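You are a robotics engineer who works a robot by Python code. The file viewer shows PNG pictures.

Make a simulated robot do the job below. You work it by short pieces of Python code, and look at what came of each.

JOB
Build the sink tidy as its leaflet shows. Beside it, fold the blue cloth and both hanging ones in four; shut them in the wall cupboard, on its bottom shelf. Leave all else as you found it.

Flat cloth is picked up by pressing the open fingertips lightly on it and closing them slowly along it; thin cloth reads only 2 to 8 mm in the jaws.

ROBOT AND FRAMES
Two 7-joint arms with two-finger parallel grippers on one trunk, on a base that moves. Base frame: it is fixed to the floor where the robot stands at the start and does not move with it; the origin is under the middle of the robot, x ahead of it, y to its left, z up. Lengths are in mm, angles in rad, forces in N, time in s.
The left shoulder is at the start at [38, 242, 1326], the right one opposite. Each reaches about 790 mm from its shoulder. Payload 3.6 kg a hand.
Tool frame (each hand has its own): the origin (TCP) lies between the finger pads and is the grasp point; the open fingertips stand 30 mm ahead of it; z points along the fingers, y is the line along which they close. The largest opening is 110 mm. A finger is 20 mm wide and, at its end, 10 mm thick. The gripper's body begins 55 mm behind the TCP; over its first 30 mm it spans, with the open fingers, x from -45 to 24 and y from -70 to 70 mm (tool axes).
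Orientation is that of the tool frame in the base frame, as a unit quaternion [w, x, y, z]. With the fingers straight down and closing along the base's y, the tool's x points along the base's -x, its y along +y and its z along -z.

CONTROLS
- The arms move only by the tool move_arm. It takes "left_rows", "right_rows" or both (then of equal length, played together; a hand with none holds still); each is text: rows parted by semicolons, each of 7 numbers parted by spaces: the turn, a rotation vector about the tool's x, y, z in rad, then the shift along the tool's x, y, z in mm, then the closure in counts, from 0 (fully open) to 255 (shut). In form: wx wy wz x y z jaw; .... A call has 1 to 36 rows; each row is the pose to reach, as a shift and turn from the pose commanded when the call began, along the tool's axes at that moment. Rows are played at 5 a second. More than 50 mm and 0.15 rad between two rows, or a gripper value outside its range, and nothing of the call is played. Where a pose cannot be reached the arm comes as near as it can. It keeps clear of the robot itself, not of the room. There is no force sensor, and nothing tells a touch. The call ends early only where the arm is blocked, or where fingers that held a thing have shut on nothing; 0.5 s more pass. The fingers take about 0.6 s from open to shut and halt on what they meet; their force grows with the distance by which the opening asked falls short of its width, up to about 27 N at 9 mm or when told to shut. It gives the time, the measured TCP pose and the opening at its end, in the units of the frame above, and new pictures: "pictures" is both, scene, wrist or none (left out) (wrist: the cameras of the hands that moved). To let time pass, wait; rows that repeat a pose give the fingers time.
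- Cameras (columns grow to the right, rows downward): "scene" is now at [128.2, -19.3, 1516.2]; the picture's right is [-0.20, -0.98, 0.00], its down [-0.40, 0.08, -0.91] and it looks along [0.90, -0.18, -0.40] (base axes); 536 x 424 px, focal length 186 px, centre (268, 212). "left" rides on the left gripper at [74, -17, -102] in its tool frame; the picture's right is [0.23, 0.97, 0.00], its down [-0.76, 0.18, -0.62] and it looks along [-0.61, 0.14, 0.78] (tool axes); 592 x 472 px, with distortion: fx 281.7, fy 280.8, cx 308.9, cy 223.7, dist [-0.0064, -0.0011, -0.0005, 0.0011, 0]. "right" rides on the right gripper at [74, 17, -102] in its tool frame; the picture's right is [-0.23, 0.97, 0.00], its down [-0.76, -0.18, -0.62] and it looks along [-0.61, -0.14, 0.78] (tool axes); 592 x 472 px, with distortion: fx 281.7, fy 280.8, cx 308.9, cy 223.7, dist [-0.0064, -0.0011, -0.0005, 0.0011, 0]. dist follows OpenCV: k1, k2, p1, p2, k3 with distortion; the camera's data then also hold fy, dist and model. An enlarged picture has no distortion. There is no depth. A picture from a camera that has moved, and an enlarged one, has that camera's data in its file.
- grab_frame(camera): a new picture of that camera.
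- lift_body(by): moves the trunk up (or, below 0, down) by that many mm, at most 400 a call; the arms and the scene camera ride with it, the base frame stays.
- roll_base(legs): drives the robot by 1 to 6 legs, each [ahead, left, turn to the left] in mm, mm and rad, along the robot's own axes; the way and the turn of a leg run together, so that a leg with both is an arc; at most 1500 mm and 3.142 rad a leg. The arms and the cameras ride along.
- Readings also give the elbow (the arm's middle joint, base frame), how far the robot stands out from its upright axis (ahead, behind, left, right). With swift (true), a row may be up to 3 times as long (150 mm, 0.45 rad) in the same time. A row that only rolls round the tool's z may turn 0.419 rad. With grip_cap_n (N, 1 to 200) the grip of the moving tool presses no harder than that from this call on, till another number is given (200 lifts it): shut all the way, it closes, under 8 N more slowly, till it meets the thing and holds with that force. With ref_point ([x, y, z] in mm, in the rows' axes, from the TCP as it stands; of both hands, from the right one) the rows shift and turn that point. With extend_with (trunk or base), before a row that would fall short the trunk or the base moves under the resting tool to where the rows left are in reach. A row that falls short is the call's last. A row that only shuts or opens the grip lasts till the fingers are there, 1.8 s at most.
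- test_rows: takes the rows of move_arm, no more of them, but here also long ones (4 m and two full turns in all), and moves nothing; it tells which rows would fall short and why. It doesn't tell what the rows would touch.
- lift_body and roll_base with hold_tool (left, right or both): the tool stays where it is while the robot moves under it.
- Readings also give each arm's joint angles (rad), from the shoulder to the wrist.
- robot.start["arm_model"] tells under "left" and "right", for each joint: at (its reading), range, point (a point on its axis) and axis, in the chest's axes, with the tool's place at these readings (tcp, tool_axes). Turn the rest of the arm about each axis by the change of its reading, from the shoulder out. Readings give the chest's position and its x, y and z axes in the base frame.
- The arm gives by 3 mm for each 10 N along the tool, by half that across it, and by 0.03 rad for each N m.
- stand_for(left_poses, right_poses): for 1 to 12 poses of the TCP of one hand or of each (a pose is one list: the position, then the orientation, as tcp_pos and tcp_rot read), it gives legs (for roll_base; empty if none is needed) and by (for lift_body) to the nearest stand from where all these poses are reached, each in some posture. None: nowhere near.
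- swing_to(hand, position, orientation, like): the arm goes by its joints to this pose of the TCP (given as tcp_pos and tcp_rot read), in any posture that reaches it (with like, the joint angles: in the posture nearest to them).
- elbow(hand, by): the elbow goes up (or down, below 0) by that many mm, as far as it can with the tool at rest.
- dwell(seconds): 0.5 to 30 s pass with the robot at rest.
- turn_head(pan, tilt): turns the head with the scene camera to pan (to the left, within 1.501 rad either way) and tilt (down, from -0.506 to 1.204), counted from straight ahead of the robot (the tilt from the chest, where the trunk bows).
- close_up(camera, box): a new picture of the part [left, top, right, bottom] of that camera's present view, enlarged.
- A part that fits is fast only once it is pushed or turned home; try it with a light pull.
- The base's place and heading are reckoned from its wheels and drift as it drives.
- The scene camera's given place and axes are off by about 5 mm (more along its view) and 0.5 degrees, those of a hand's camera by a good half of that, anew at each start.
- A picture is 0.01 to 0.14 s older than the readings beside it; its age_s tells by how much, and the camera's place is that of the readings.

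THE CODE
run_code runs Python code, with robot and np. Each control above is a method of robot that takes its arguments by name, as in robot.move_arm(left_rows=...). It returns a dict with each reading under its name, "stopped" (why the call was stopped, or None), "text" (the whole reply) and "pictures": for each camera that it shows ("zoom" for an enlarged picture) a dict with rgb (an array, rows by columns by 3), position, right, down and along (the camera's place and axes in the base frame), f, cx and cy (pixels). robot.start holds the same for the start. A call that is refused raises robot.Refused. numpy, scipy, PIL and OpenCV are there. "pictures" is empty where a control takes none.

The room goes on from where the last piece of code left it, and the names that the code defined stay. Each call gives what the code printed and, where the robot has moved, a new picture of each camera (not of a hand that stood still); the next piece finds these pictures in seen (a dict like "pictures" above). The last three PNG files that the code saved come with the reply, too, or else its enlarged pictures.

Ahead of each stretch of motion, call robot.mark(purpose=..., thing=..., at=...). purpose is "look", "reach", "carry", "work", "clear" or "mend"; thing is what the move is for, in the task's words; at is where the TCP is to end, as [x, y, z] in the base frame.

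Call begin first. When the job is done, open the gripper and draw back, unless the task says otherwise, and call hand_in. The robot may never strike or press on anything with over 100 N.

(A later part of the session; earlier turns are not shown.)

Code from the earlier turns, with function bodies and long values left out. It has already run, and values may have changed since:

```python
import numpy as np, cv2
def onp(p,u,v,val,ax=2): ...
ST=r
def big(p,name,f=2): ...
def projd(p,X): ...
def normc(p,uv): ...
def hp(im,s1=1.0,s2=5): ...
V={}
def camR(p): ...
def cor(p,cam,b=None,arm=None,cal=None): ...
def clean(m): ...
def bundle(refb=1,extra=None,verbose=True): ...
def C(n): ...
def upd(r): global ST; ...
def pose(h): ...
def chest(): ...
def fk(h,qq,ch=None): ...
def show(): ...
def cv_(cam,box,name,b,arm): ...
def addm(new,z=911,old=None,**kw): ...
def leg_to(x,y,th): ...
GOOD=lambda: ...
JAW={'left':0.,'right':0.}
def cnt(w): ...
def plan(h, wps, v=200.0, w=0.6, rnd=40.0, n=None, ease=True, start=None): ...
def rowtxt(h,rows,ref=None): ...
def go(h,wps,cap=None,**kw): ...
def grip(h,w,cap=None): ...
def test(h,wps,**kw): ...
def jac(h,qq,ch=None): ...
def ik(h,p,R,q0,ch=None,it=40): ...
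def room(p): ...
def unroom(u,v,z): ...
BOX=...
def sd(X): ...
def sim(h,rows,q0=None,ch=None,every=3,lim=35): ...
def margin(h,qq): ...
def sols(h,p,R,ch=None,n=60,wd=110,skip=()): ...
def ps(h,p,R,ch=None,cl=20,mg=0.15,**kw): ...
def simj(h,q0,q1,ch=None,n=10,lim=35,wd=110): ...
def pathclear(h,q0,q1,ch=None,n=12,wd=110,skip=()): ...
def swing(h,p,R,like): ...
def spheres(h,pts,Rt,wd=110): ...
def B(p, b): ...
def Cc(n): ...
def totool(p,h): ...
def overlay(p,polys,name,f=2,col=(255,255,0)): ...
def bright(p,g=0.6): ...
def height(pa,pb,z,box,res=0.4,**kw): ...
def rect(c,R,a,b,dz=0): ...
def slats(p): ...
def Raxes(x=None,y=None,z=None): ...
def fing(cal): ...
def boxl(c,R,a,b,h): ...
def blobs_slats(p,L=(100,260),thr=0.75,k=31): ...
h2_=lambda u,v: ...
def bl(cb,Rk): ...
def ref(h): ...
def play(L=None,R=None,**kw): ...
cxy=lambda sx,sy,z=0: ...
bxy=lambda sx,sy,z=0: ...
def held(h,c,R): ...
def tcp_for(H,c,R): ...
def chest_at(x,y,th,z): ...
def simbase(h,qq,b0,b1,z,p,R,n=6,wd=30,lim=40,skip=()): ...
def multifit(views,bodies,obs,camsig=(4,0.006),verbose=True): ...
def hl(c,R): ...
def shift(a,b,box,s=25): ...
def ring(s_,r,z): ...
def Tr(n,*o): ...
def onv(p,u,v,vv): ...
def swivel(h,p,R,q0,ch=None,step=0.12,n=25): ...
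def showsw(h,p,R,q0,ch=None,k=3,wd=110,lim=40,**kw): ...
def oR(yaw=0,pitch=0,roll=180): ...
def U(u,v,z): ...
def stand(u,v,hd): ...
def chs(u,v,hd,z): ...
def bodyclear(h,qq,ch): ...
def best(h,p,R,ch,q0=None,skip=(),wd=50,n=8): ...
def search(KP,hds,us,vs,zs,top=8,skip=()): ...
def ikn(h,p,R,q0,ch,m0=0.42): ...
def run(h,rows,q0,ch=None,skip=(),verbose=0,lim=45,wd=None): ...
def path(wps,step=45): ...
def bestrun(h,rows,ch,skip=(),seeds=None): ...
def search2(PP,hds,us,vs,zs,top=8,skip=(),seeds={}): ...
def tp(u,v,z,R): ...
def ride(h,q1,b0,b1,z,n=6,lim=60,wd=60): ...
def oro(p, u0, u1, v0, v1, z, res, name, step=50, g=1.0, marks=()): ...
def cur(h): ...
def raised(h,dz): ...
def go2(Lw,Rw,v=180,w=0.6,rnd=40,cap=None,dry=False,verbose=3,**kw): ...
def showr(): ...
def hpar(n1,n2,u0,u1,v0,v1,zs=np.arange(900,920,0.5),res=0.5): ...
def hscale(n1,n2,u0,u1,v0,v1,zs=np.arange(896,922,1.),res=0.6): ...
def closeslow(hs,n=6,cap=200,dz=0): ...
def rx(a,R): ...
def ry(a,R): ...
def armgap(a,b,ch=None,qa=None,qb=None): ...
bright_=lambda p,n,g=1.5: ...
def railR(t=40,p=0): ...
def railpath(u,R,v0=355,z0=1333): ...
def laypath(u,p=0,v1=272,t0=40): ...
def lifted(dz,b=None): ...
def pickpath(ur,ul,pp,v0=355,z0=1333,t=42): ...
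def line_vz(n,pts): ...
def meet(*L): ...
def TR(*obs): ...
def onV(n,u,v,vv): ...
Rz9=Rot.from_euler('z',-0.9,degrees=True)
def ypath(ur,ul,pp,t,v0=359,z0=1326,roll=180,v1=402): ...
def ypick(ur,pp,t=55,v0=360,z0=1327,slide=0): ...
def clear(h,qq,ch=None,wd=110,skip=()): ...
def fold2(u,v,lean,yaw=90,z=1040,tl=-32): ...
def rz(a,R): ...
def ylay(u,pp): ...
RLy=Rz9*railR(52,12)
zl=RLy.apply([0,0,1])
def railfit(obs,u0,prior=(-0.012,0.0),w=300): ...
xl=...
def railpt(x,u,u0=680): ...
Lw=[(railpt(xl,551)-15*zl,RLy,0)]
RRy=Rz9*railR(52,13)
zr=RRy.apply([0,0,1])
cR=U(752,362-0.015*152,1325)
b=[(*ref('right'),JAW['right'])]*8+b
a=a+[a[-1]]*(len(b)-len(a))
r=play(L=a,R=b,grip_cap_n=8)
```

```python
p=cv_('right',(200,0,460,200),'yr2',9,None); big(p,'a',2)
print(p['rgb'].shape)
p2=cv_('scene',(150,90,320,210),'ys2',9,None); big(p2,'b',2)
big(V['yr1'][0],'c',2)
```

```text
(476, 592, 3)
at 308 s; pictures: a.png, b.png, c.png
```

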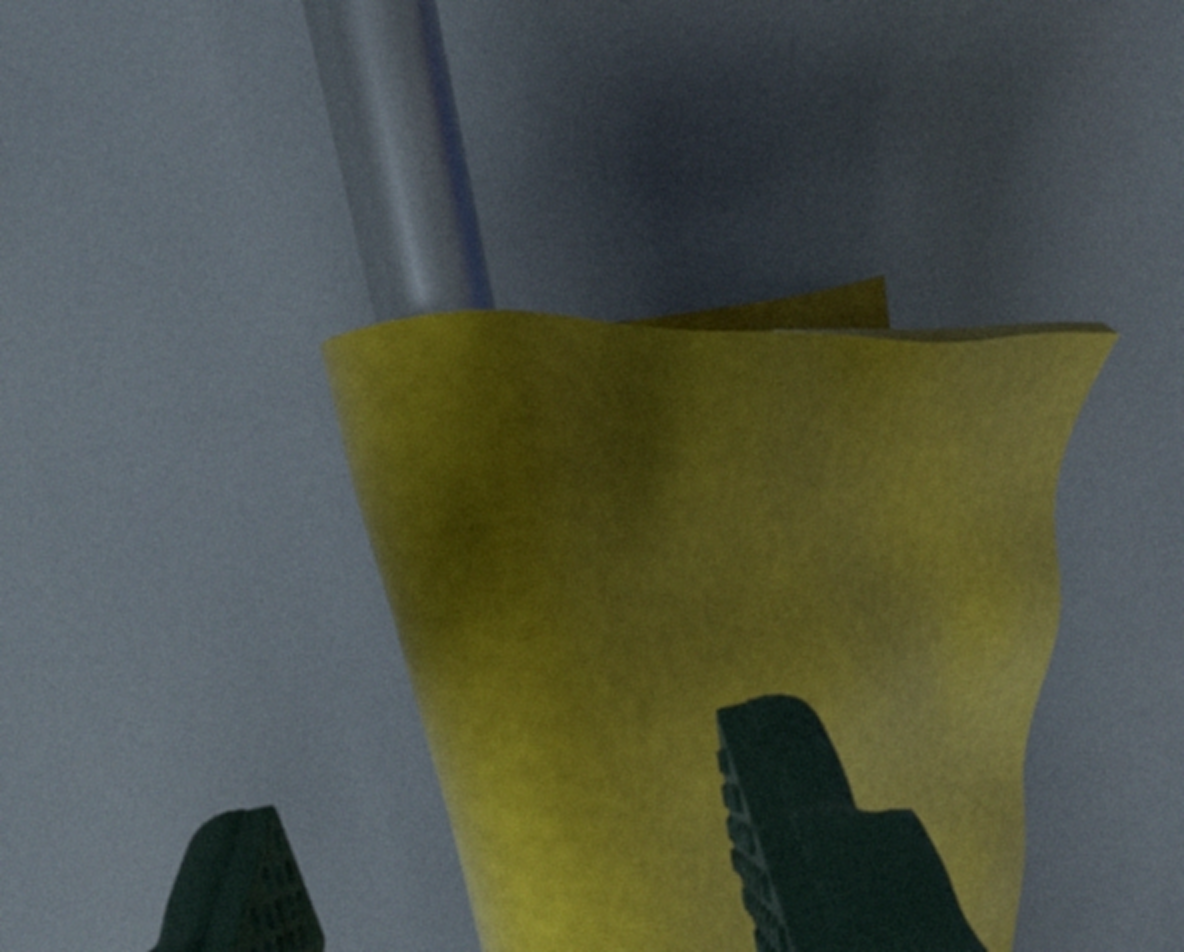

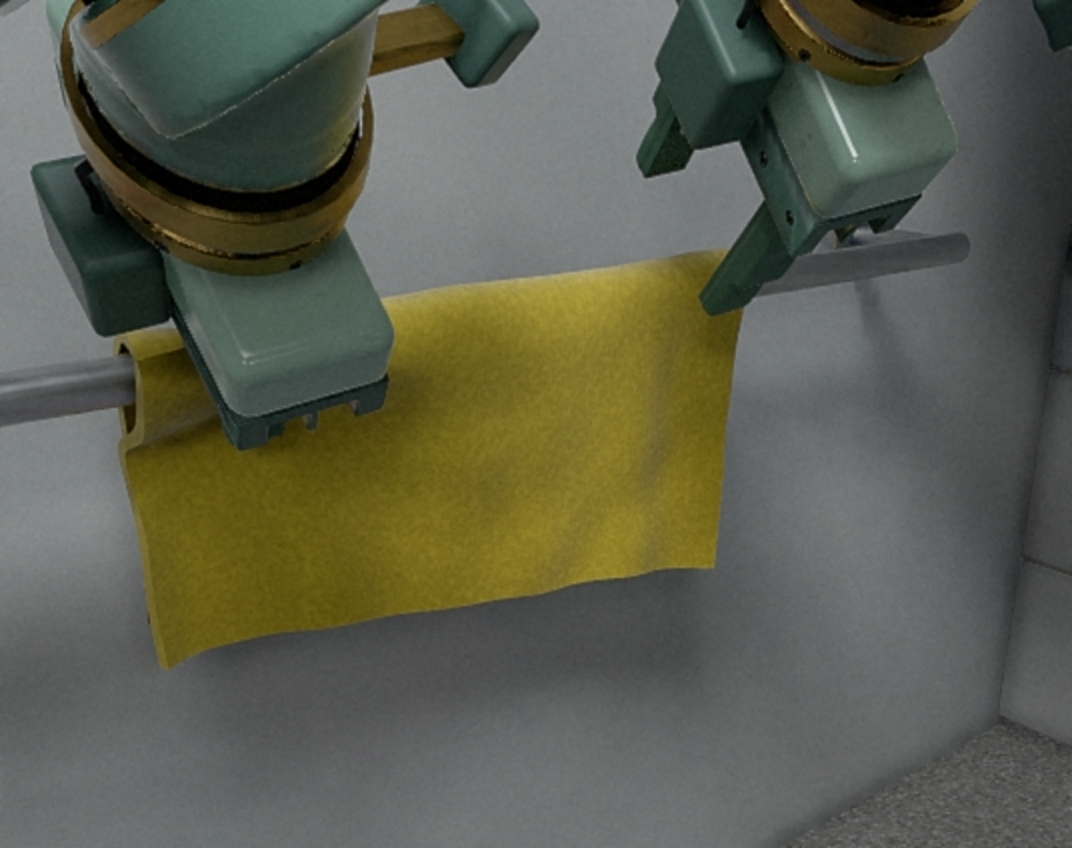

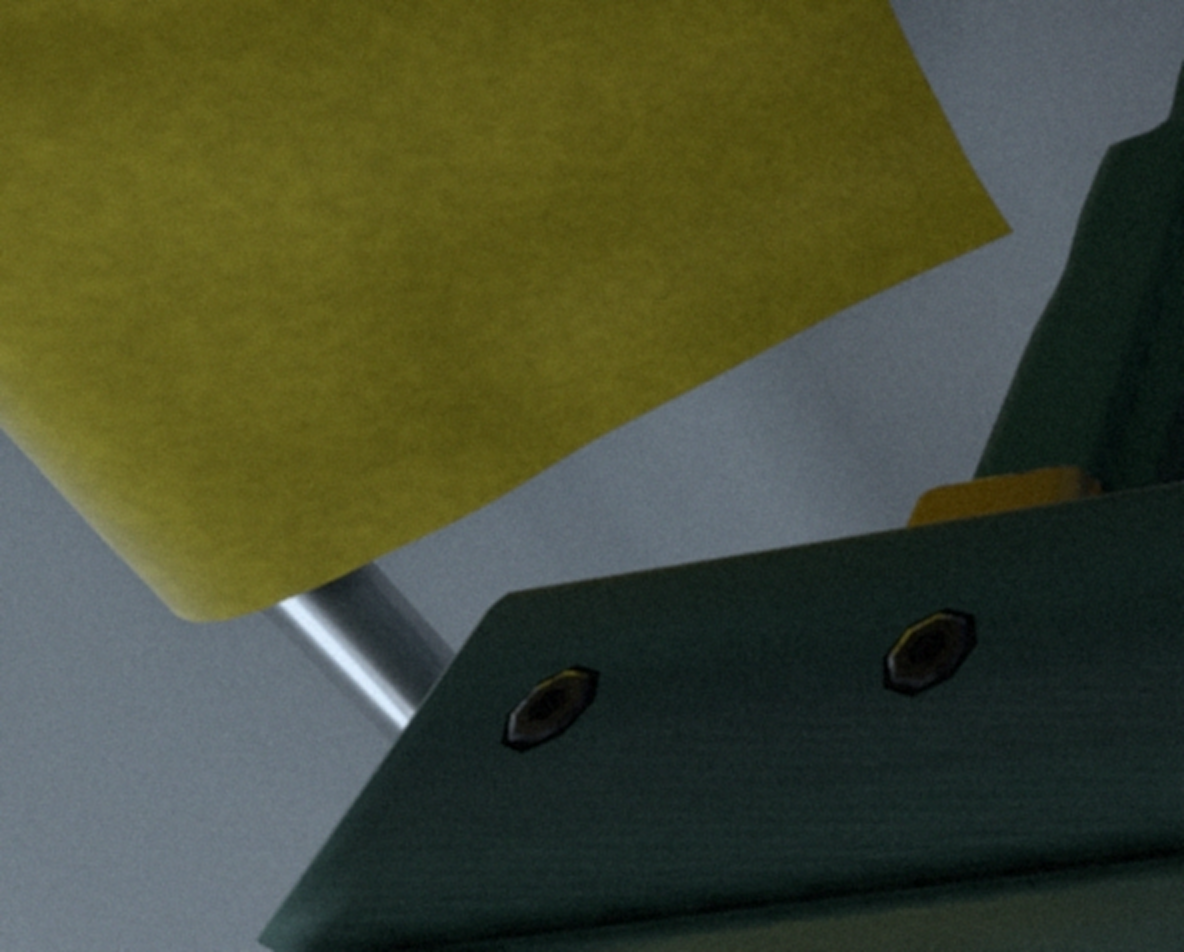

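```python
for s in (1,-1):
    xr=railfit([('yr2',[((303,0),s),((376,320),s),((437,0),-s),((495,305),-s)]),('yr1',[((273,608),s),((405,730),s),((373,563),-s),((447,650),-s)])],750,prior=(-0.015,-0.003))
print('far end top',onV('yr2',430,313,354),onV('yr2',325,343,362))
print('bottom front',onV('yr2',1115,333,348),'back',onV('yr2',884,277,372))
print(onV('ys2',165,668,352),onV('ys2',714,568,350),onV('ys2',135,385,358),onV('ys2',745,300,354))
print(room(cR))
```

```text
rail [ 358.8 1324.6   -0.    -0. ] [-0.1 -0.  -0.1  0.1 -0.6 -2.   1.1  1.6 -0.1 -0. ]
rail [ 353.8 1326.    -0.     0. ] [ 16.6  17.  -14.9 -14.4  13.9  12.8 -16.1 -15.5   0.4   2.9]
far end top [ 797.   354.  1328.1] [ 796.8  362.  1339.8]
bottom front [ 772.2  348.  1184.4] back [ 791.   372.  1216.9]
[ 498.5  352.  1229.3] [ 776.8  350.  1191.7] [ 516.5  358.  1326.1] [ 801.7  354.  1319.4]
[ 752.   359.7 1325. ]
at 308 s; pictures: none, as the robot has not moved
```

```python
xr=np.array([358.8,1324.6,-0.015,-0.003]);cR=railpt(xr,762,750)
b=plan('right',[(cR-70*zr,RRy,50),(cR-15*zr,RRy,50)],start=(*ref('right'),JAW['right']),v=70)
print(run('right',b,ST['right_joint angles'],skip=('rail','yellow'),verbose=2)[0])
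t=robot.test_rows(right_rows=rowtxt('right',b,ref('right')))['text'];print(t)
```

```text
r 0 [ 734.  296. 1375.] el [ 720. -104. 1354.] [1.94, 0.27, -1.25, 1.12, -2.35, 1.45, 1.48] {}
r 2 [ 746.  309. 1364.] el [ 715.  -95. 1348.] [1.92, 0.24, -1.24, 1.04, -2.34, 1.41, 1.44] {'cupboard': (34, 'cam')}
r 4 [ 753.  328. 1348.] el [ 703.  -80. 1341.] [1.89, 0.18, -1.24, 0.92, -2.34, 1.35, 1.41] {'cupboard': (27, 'cam')}
r 6 [ 758.  345. 1335.] el [ 690.  -66. 1336.] [1.88, 0.12, -1.23, 0.8, -2.32, 1.3, 1.37] {'wall': (31, 'finger'), 'cupboard': (26, 'cam')}
r 7 [ 758.  347. 1334.] el [ 688.  -64. 1335.] [1.87, 0.11, -1.22, 0.79, -2.32, 1.29, 1.36] {'wall': (29, 'finger'), 'cupboard': (27, 'cam')}
(26, 'cupboard:cam', 5)
every row is in reach
at 308 s; pictures: scene
```

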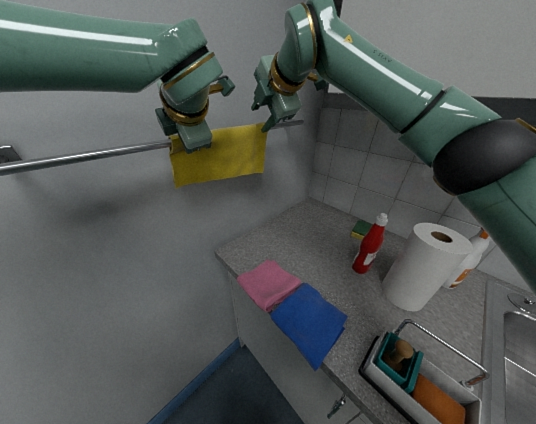

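```python
robot.mark(purpose='reach',thing='yellow cloth',at=[float(x) for x in b[-1][0]])
r=play(R=b); showr()
p=cv_('right',(170,100,430,300),'yr3',9,None); big(p,'a',2)
```

```text
left [ 548.8  356.8 1339.2] d [ 1.  -0.9 -0.5] w 21.8 el [ 218.  240. 1442.] [2.33, 0.3, -1.89, 1.48, -2.41, 1.79, -0.44]
right [ 758.1  347.3 1332.9] d [-0.3  0.2 -0.7] w 49.5 el [ 687.  -63. 1337.] [1.88, 0.1, -1.23, 0.78, -2.31, 1.3, 1.35]
at 311 s; pictures: scene, right, a.png
```

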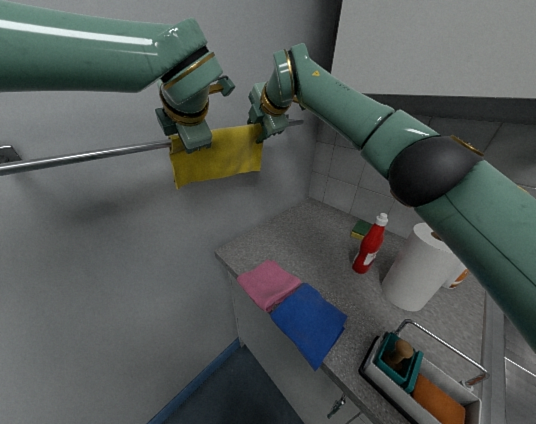

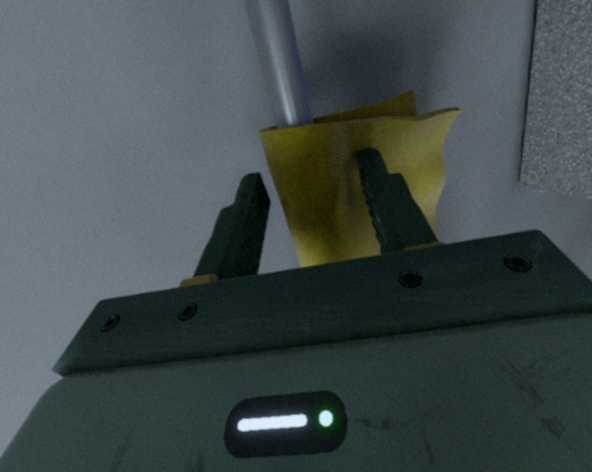

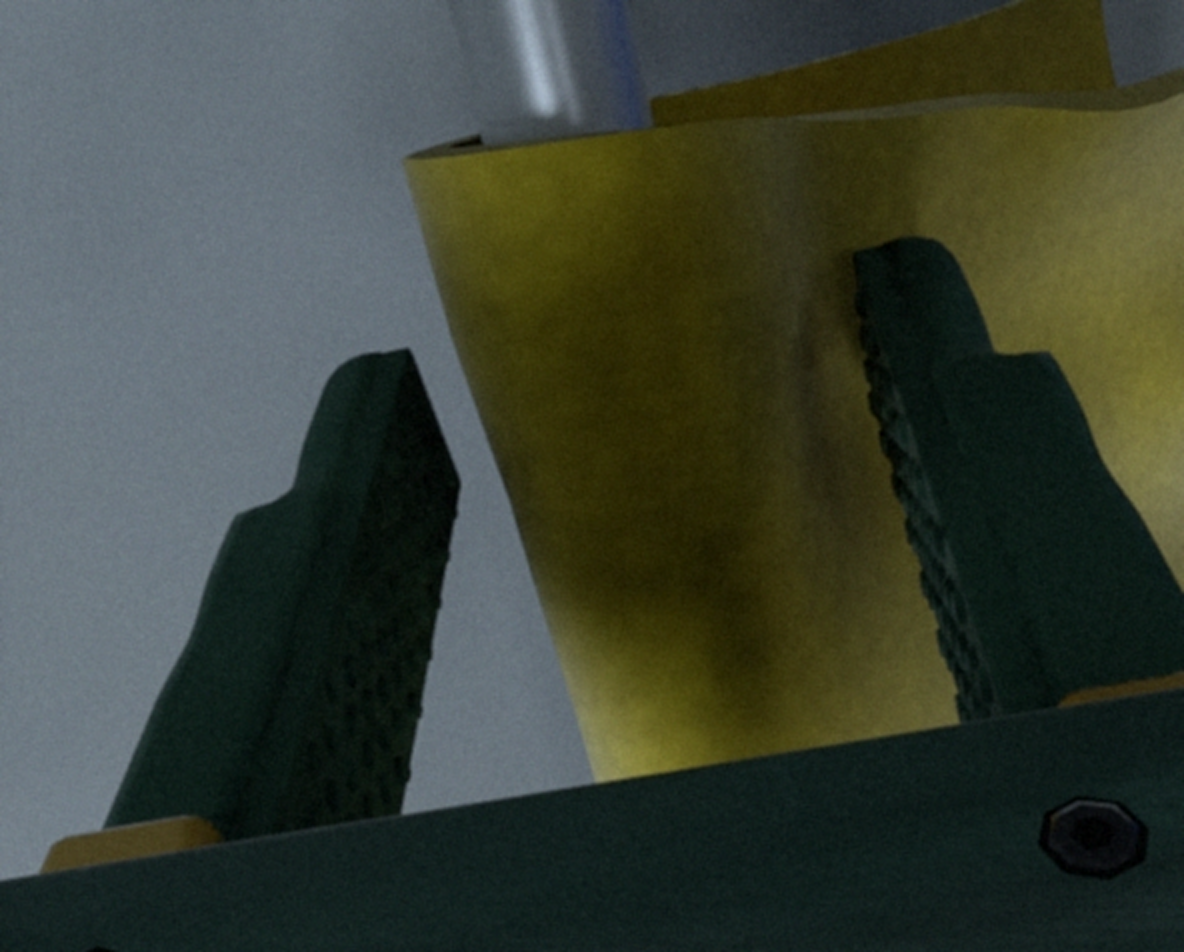

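```python
r=upd(robot.move_arm(right_rows='0 0 0 0 0 0 255',grip_cap_n=11)); JAW['right']=255
showr()
cL=railpt(xl,551)
if 18<ST['right_gripper_width']<26:
    Lw=[(cL-60*zl,RLy,0)];Rw=[(cR-60*zr,RRy,0)]
    a,b=go2(Lw,Rw,v=35,dry=True,verbose=0)
    robot.mark(purpose='work',thing='yellow cloth',at=[float(x) for x in Lw[0][0]])
    r=play(L=a,R=b,grip_cap_n=11);showr()
```

```text
left [ 548.7  356.8 1339.2] d [ 0.9 -0.9 -0.5] w 21.8 el [ 218.  240. 1442.] [2.33, 0.3, -1.89, 1.48, -2.41, 1.79, -0.44]
right [ 758.7  347.1 1333. ] d [ 0.2 -0.1 -0.6] w 21.8 el [ 687.  -63. 1337.] [1.88, 0.11, -1.23, 0.78, -2.31, 1.3, 1.35]
(-28, 'yellow:finger', 1)
(-31, 'yellow:finger', 0)
left [ 537.6  322.6 1366.8] d [-0.3 -0.4 -0. ] w 5.7 el [ 210.  225. 1464.] [2.42, 0.29, -1.87, 1.54, -2.37, 1.86, -0.44]
right [ 747.9  313.1 1360.6] d [0.1 0.3 0. ] w 5.7 el [ 711.  -92. 1348.] [1.92, 0.23, -1.24, 1.01, -2.33, 1.4, 1.44]
at 316 s; pictures: scene, right, left
```

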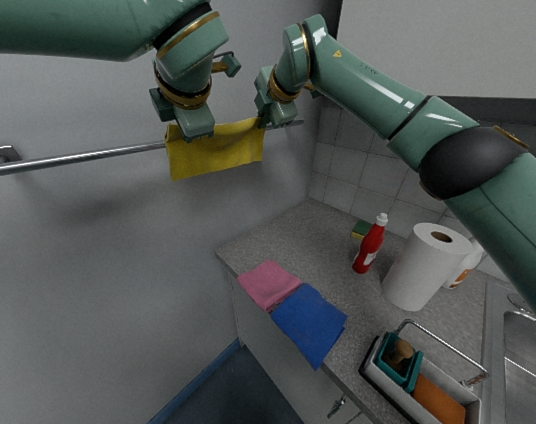

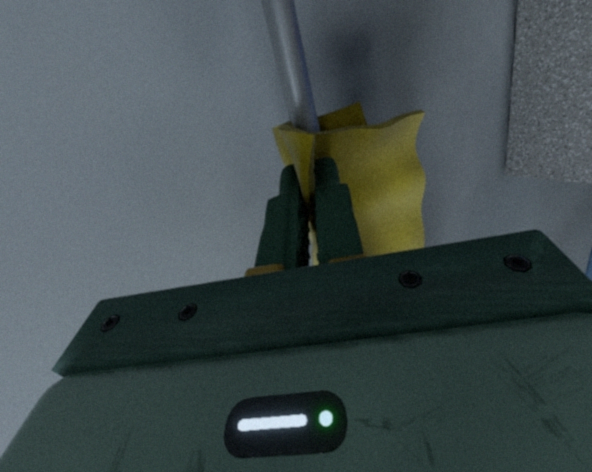

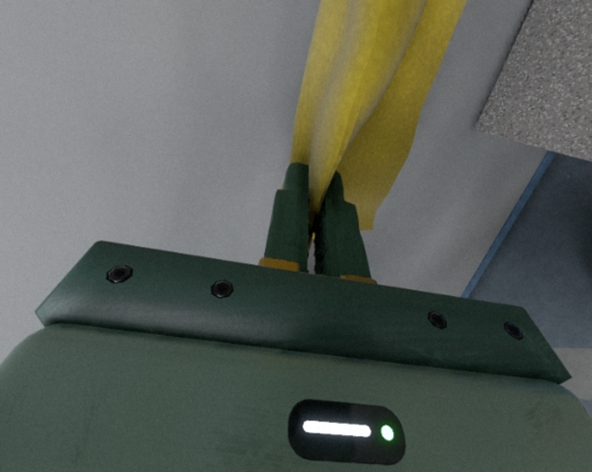

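```python
BOX.pop('yellow',None)
pl,_=ref('left');pr,_=ref('right')
def ywp(p0,R0,u,pp,dy=0):
    return [(p0+U(-6,-85,-12),R0,0,90),(p0+U(5,-70,-190),railR(50,(pp+12)/2),0,170)]+[w+(0,s) for w,s in zip(ylay(u,pp),(150,70,70,60))]
Lw=ywp(pl,RLy,589,5);Rw=ywp(pr,RRy,797,14)
a,b=go2(Lw,Rw,dry=True,verbose=3)
armgap(a,b)
tipd=[np.linalg.norm((x[0]+30*x[1].apply([0,0,1]))-(y[0]+30*y[1].apply([0,0,1]))) for x,y in zip(a,b)];print(np.round(tipd))
```

```text
l 0 [ 537.  319. 1366.] el [ 211.  224. 1465.] [2.42, 0.29, -1.87, 1.55, -2.37, 1.87, -0.44] {'rail': (9, 'finger')}
l 3 [ 534.  271. 1359.] el [ 216.  210. 1476.] [2.46, 0.25, -1.84, 1.65, -2.36, 1.95, -0.36] {}
l 6 [ 534.  241. 1317.] el [ 231.  210. 1469.] [2.42, 0.21, -1.85, 1.76, -2.39, 1.99, -0.22] {}
l 9 [ 540.  250. 1217.] el [ 263.  223. 1432.] [2.28, 0.15, -1.98, 1.83, -2.44, 1.89, 0.03] {}
l 12 [ 556.  288. 1139.] el [ 293.  225. 1398.] [2.17, 0.07, -2.18, 1.72, -2.45, 1.71, 0.19] {}
l 15 [ 577.  346. 1075.] el [ 316.  234. 1340.] [1.98, 0.03, -2.27, 1.46, -2.54, 1.59, 0.18] {}
l 18 [ 586.  357. 1029.] el [ 325.  237. 1298.] [1.84, 0.01, -2.26, 1.32, -2.56, 1.54, 0.16] {'wall': (34, 'finger')}
l 21 [586. 330. 998.] el [ 326.  238. 1282.] [1.79, 0.01, -2.21, 1.33, -2.52, 1.52, 0.17] {}
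l 24 [586. 300. 971.] el [ 324.  241. 1265.] [1.73, 0.03, -2.15, 1.33, -2.45, 1.49, 0.17] {}
l 27 [586. 275. 950.] el [ 323.  242. 1250.] [1.68, 0.03, -2.1, 1.33, -2.4, 1.46, 0.16] {}
l 28 [586. 273. 948.] el [ 323.  242. 1249.] [1.67, 0.03, -2.1, 1.33, -2.39, 1.45, 0.16] {}
(9, 'rail:finger', 0)
r 0 [ 747.  308. 1360.] el [ 717.  -96. 1346.] [1.91, 0.25, -1.25, 1.05, -2.34, 1.4, 1.45] {'cupboard': (33, 'cam'), 'rail': (13, 'finger')}
r 3 [ 744.  260. 1353.] el [ 751. -139. 1338.] [1.9, 0.42, -1.25, 1.35, -2.37, 1.47, 1.55] {'cupboard': (36, 'cam')}
r 6 [ 744.  231. 1310.] el [ 773. -169. 1311.] [1.81, 0.55, -1.26, 1.57, -2.41, 1.45, 1.65] {}
r 9 [ 750.  239. 1210.] el [ 781. -178. 1277.] [1.71, 0.6, -1.42, 1.63, -2.45, 1.23, 1.82] {}
r 12 [ 764.  281. 1134.] el [ 768. -149. 1256.] [1.65, 0.5, -1.59, 1.44, -2.45, 0.95, 1.96] {}
r 15 [ 782.  344. 1074.] el [ 725.  -93. 1214.] [1.51, 0.27, -1.56, 1.0, -2.39, 0.7, 1.87] {}
r 18 [ 790.  358. 1029.] el [ 696.  -68. 1194.] [1.45, 0.15, -1.56, 0.75, -2.25, 0.61, 1.71] {'wall': (34, 'finger')}
r 21 [790. 330. 998.] el [ 709.  -81. 1190.] [1.44, 0.2, -1.61, 0.84, -2.27, 0.71, 1.71] {}
r 24 [790. 301. 970.] el [ 716.  -89. 1190.] [1.45, 0.24, -1.67, 0.9, -2.24, 0.83, 1.66] {}
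r 27 [790. 276. 949.] el [ 721.  -95. 1190.] [1.45, 0.26, -1.72, 0.94, -2.23, 0.92, 1.61] {'counter': (44, 'body')}
r 28 [790. 273. 947.] el [ 722.  -95. 1190.] [1.45, 0.26, -1.73, 0.94, -2.22, 0.93, 1.61] {'counter': (43, 'body')}
(13, 'rail:finger', 0)
[51, 51, 51, 51, 51, 51, 50, 49, 49, 48, 47, 44, 42, 39, 36, 33, 30, 29, 29, 29, 29, 29, 29, 29, 29, 29, 29, 29, 29] (29, 'cam', 'wrist')
[211. 211. 211. 211. 211. 211. 211. 212. 212. 212. 212. 212. 211. 211. 210. 209. 208. 208. 208. 208. 208. 208. 208. 208. 208. 208. 208. 208. 208.]
at 316 s; pictures: none, as the robot has not moved
```

```python
def ywp(p0,R0,u,pp):
    return [(p0+U(-6,-85,-12),R0,0,80),(p0+U(5,-70,-170),railR(52,(pp+12)/2),0,170),tp(u,378,1062,railR(55,pp))+(0,130)]
Lw=ywp(pl,RLy,589,5);Rw=ywp(pr,RRy,797,14)
a,b=go2(Lw,Rw,dry=True,verbose=0)
print(robot.test_rows(left_rows=rowtxt('left',a,ref('left')),right_rows=rowtxt('right',b,ref('right')))['text'])
robot.mark(purpose='carry',thing='yellow cloth',at=[float(x) for x in Lw[-1][0]])
r=play(L=a,R=b,grip_cap_n=200);showr()
p=cv_('scene',(150,150,350,330),'ys3',9,None); bright_(p,'a',1.2)
```

```text
(9, 'rail:finger', 0)
(13, 'rail:finger', 0)
every row is in reach
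left [ 587.4  353.3 1079.5] d [ 1.  -0.3  0.4] w 5.5 el [ 316.  240. 1319.] [1.91, 0.05, -2.17, 1.39, -2.64, 1.69, 0.06]
right [ 788.4  353.5 1078.4] d [-1.4 -0.5 -0.3] w 5.5 el [ 712.  -85. 1186.] [1.4, 0.21, -1.26, 0.92, -2.5, 0.8, 1.65]
at 322 s; pictures: scene, right, left, a.png
```

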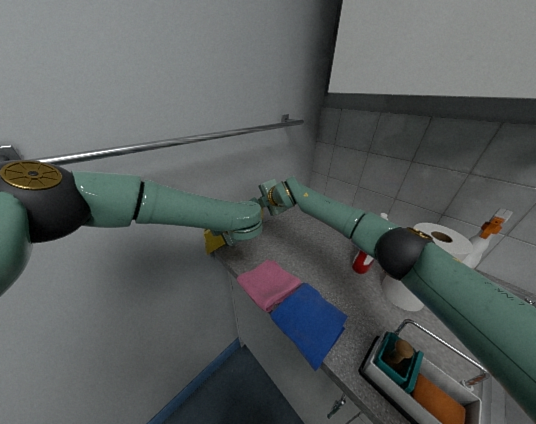

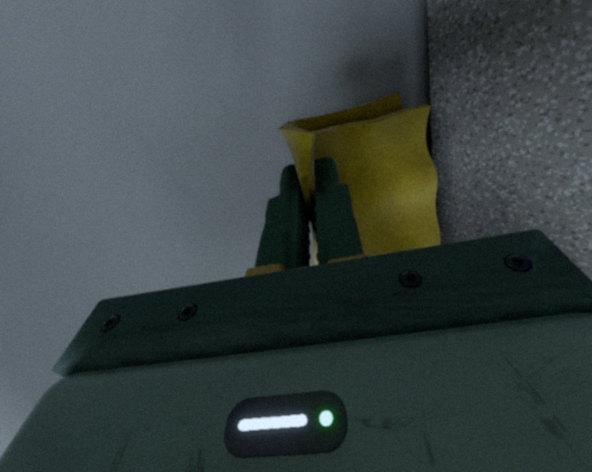

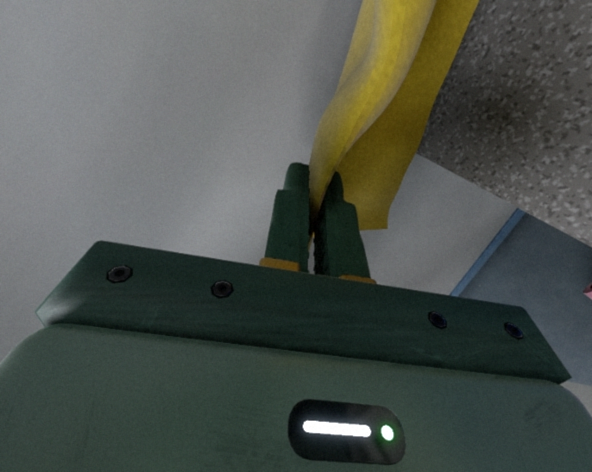

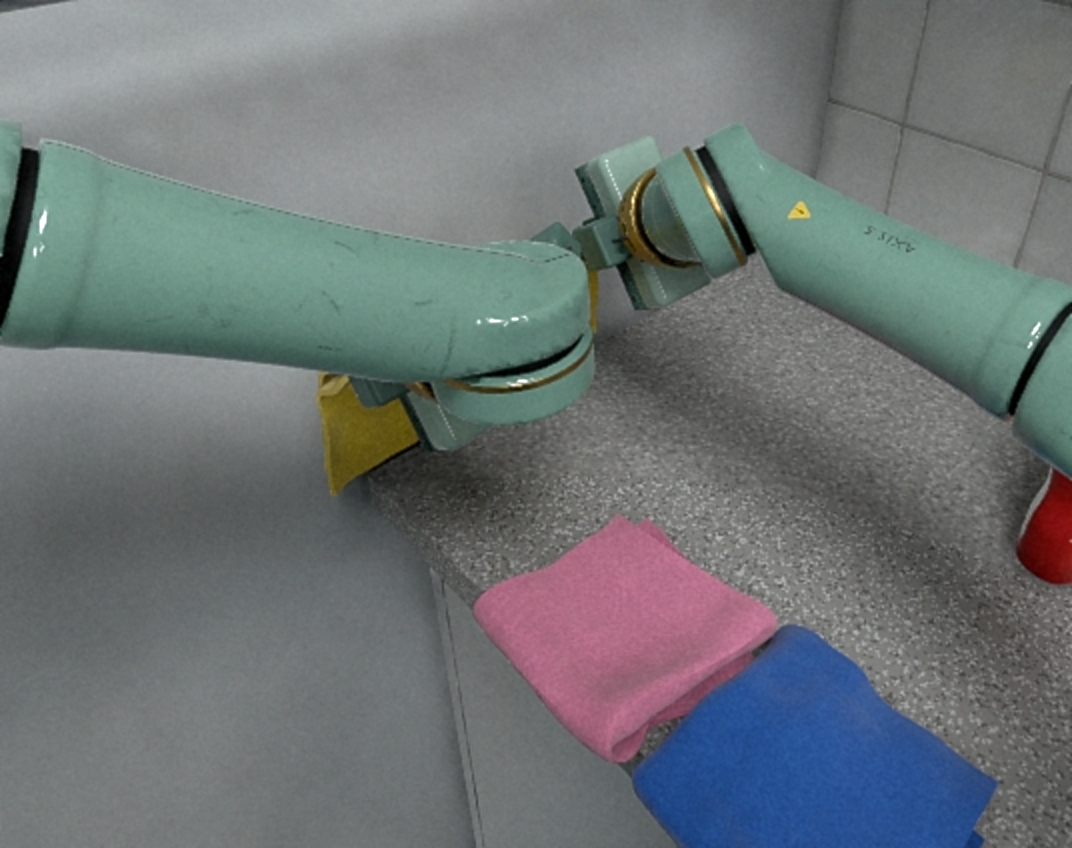

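```python
p=cv_('left',(280,120,480,280),'yl4',9,None); bright_(p,'a',1.8)
p=cv_('right',(260,60,460,220),'yr4',9,None); bright_(p,'b',1.8)
p=cv_('scene',(190,210,250,270),'ys4',9,None); bright_(p,'c',1.5)
```

```text
at 323 s; pictures: a.png, b.png, c.png
```

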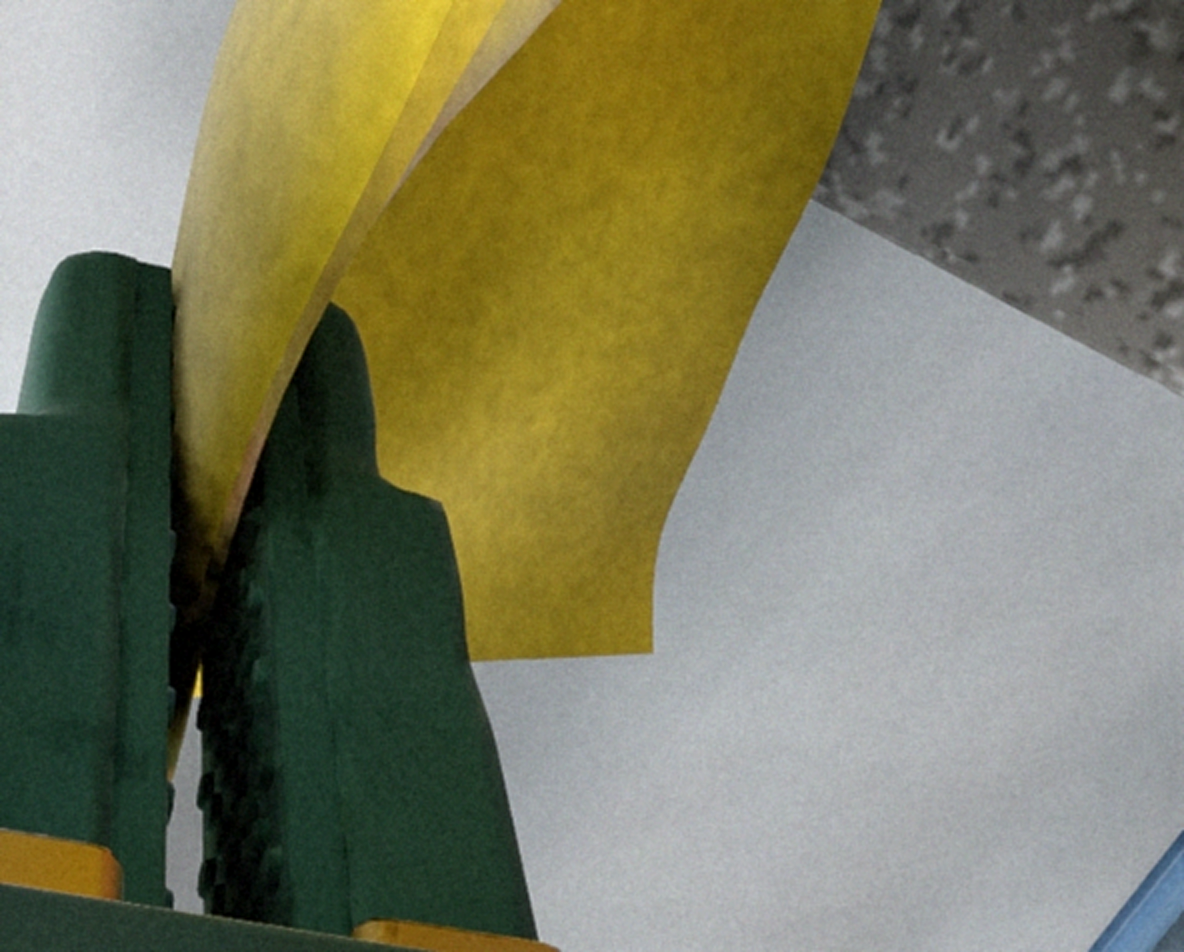

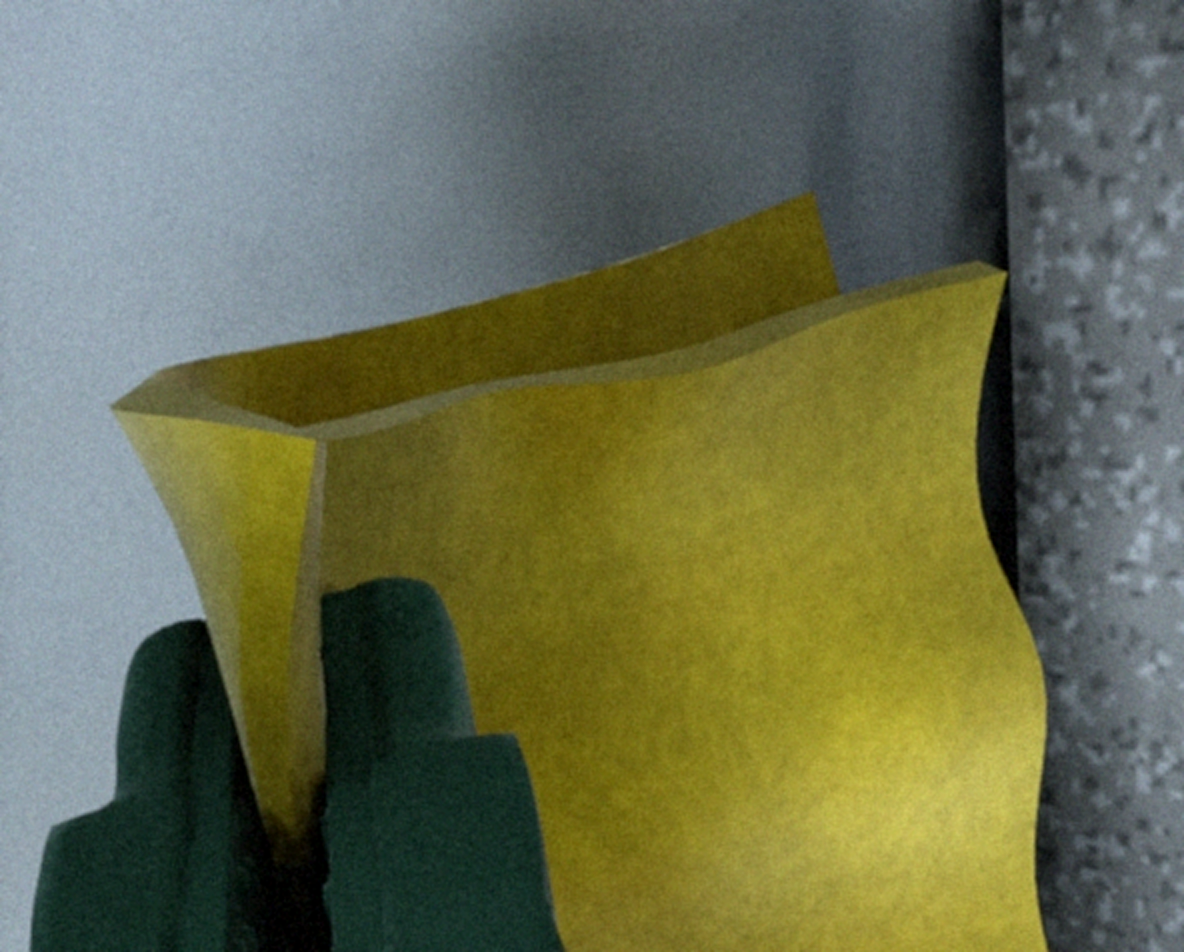

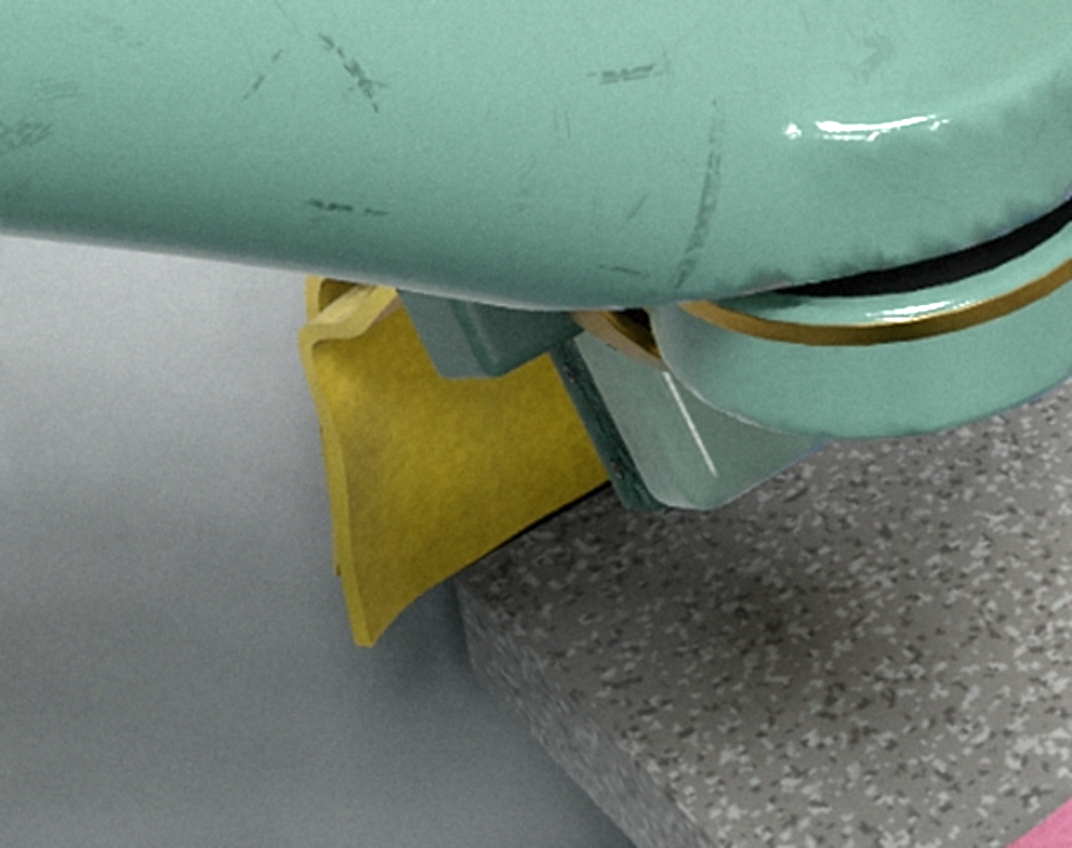

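```python
print('near corner',TR(('yl4',653,653),('ys4',370,645)))
def onZ(n,u,v,z): return room(onp(Cc(n),*h2_(u,v),z)).round(1)
print('counter left edge R',onZ('yr4',1003,10,906),onZ('yr4',1018,580,906))
print('counter corner S',onZ('ys4',457,578,908),onZ('ys4',600,490,908))
print('front edge L',onZ('yl4',815,200,908.5),onZ('yl4',1180,393,908.5))
for vv in (370,380,390,400):print(vv,onV('yr4',1005,272,vv),onV('yr4',812,192,vv+10),onV('ys4',338,572,vv+10),onV('yl4',830,150,vv))
```

```text
near corner (array([539.5, 371.7, 963.8]), array([4.3, 4.3]))
counter left edge R [838.2 419.5 906. ] [758.2 421.  906. ]
counter corner S [589.2 424.  908. ] [635.8 425.6 908. ]
front edge L [586.8 413.3 908.5] [585.8 351.2 908.5]
370 [813.4 370.  974.3] [825.3 380.  990. ] [542.  380.  976.2] [613.  370.  988.2]
380 [811.6 380.  960.9] [824.5 390.  978.9] [545.7 390.  966.2] [608.8 380.  970.3]
390 [809.8 390.  947.5] [823.8 400.  967.8] [549.5 400.  956.2] [604.7 390.  952.4]
400 [808.  400.  934.1] [823.  410.  956.6] [553.2 410.  946.2] [600.5 400.  934.6]
at 323 s; pictures: none, as the robot has not moved
```

```python
def yl2(u,pp): return [tp(u,v,z,railR(a,pp))+(0,s) for v,z,a,s in[(403,1024,55,80),(386,1000,52,65),(351,968,46,65),(320,941,38,65),(297,922,30,55)]]
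Lw=yl2(590,5);Rw=yl2(799,14)
a,b=go2(Lw,Rw,dry=True,verbose=0,rnd=15)
armgap(a,b)
print(robot.test_rows(left_rows=rowtxt('left',a,ref('left')),right_rows=rowtxt('right',b,ref('right')))['text'])
robot.mark(purpose='work',thing='yellow cloth',at=[float(x) for x in Lw[-1][0]])
r=play(L=a,R=b);showr()
```

```text
(16, 'wall:finger', 3)
(16, 'wall:finger', 3)
[29, 29, 30, 30, 30, 30, 30, 30, 30, 30, 30, 30, 30, 30, 30, 30] (29, 'cam', 'wrist')
every row is in reach
left [588.2 282.7 949.6] d [0.9 0.5 1.7] w 5.5 el [ 315.  248. 1235.] [1.62, 0.07, -2.02, 1.31, -2.48, 1.51, 0.08]
right [789.6 281.8 947.3] d [-2.2 -0.4  0.1] w 5.5 el [ 708.  -93. 1161.] [1.33, 0.22, -1.43, 0.88, -2.44, 1.06, 1.45]
at 327 s; pictures: scene, right, left
```

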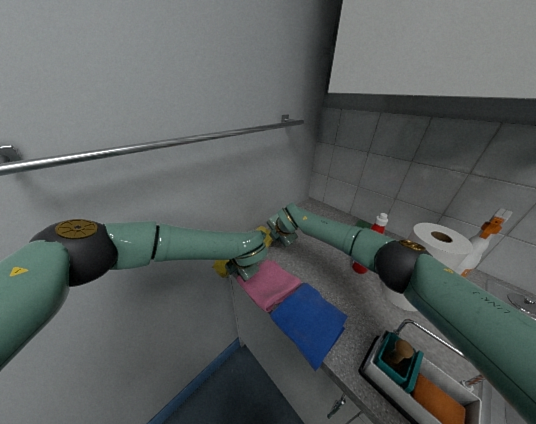

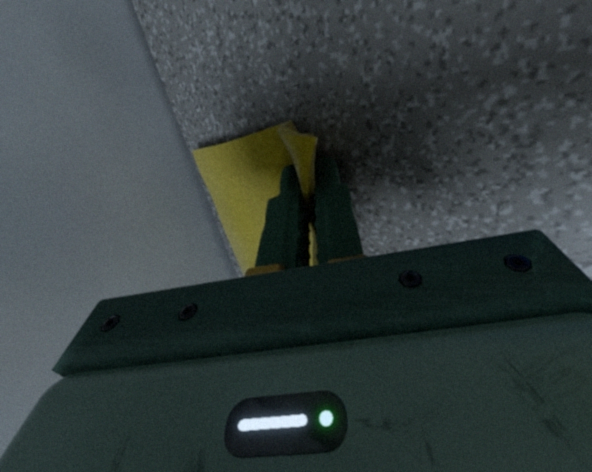

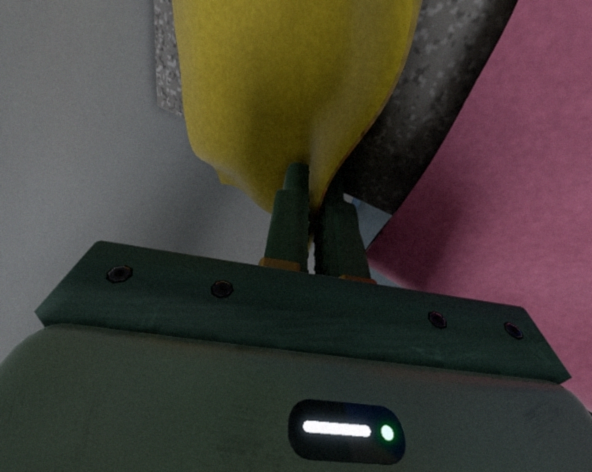

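```python
p=cv_('left',(120,0,460,272),'yl5',9,None); oro(Cc('yl5'),520,720,240,440,913,0.25,'a',g=1.8)
p=cv_('right',(150,80,400,280),'yr5',9,None); oro(Cc('yr5'),680,880,240,440,911,0.25,'b',g=1.8)
p=cv_('scene',(190,200,300,290),'ys5',9,None); bright_(p,'c',1.5)
```

```text
at 327 s; pictures: a.png, b.png, c.png
```

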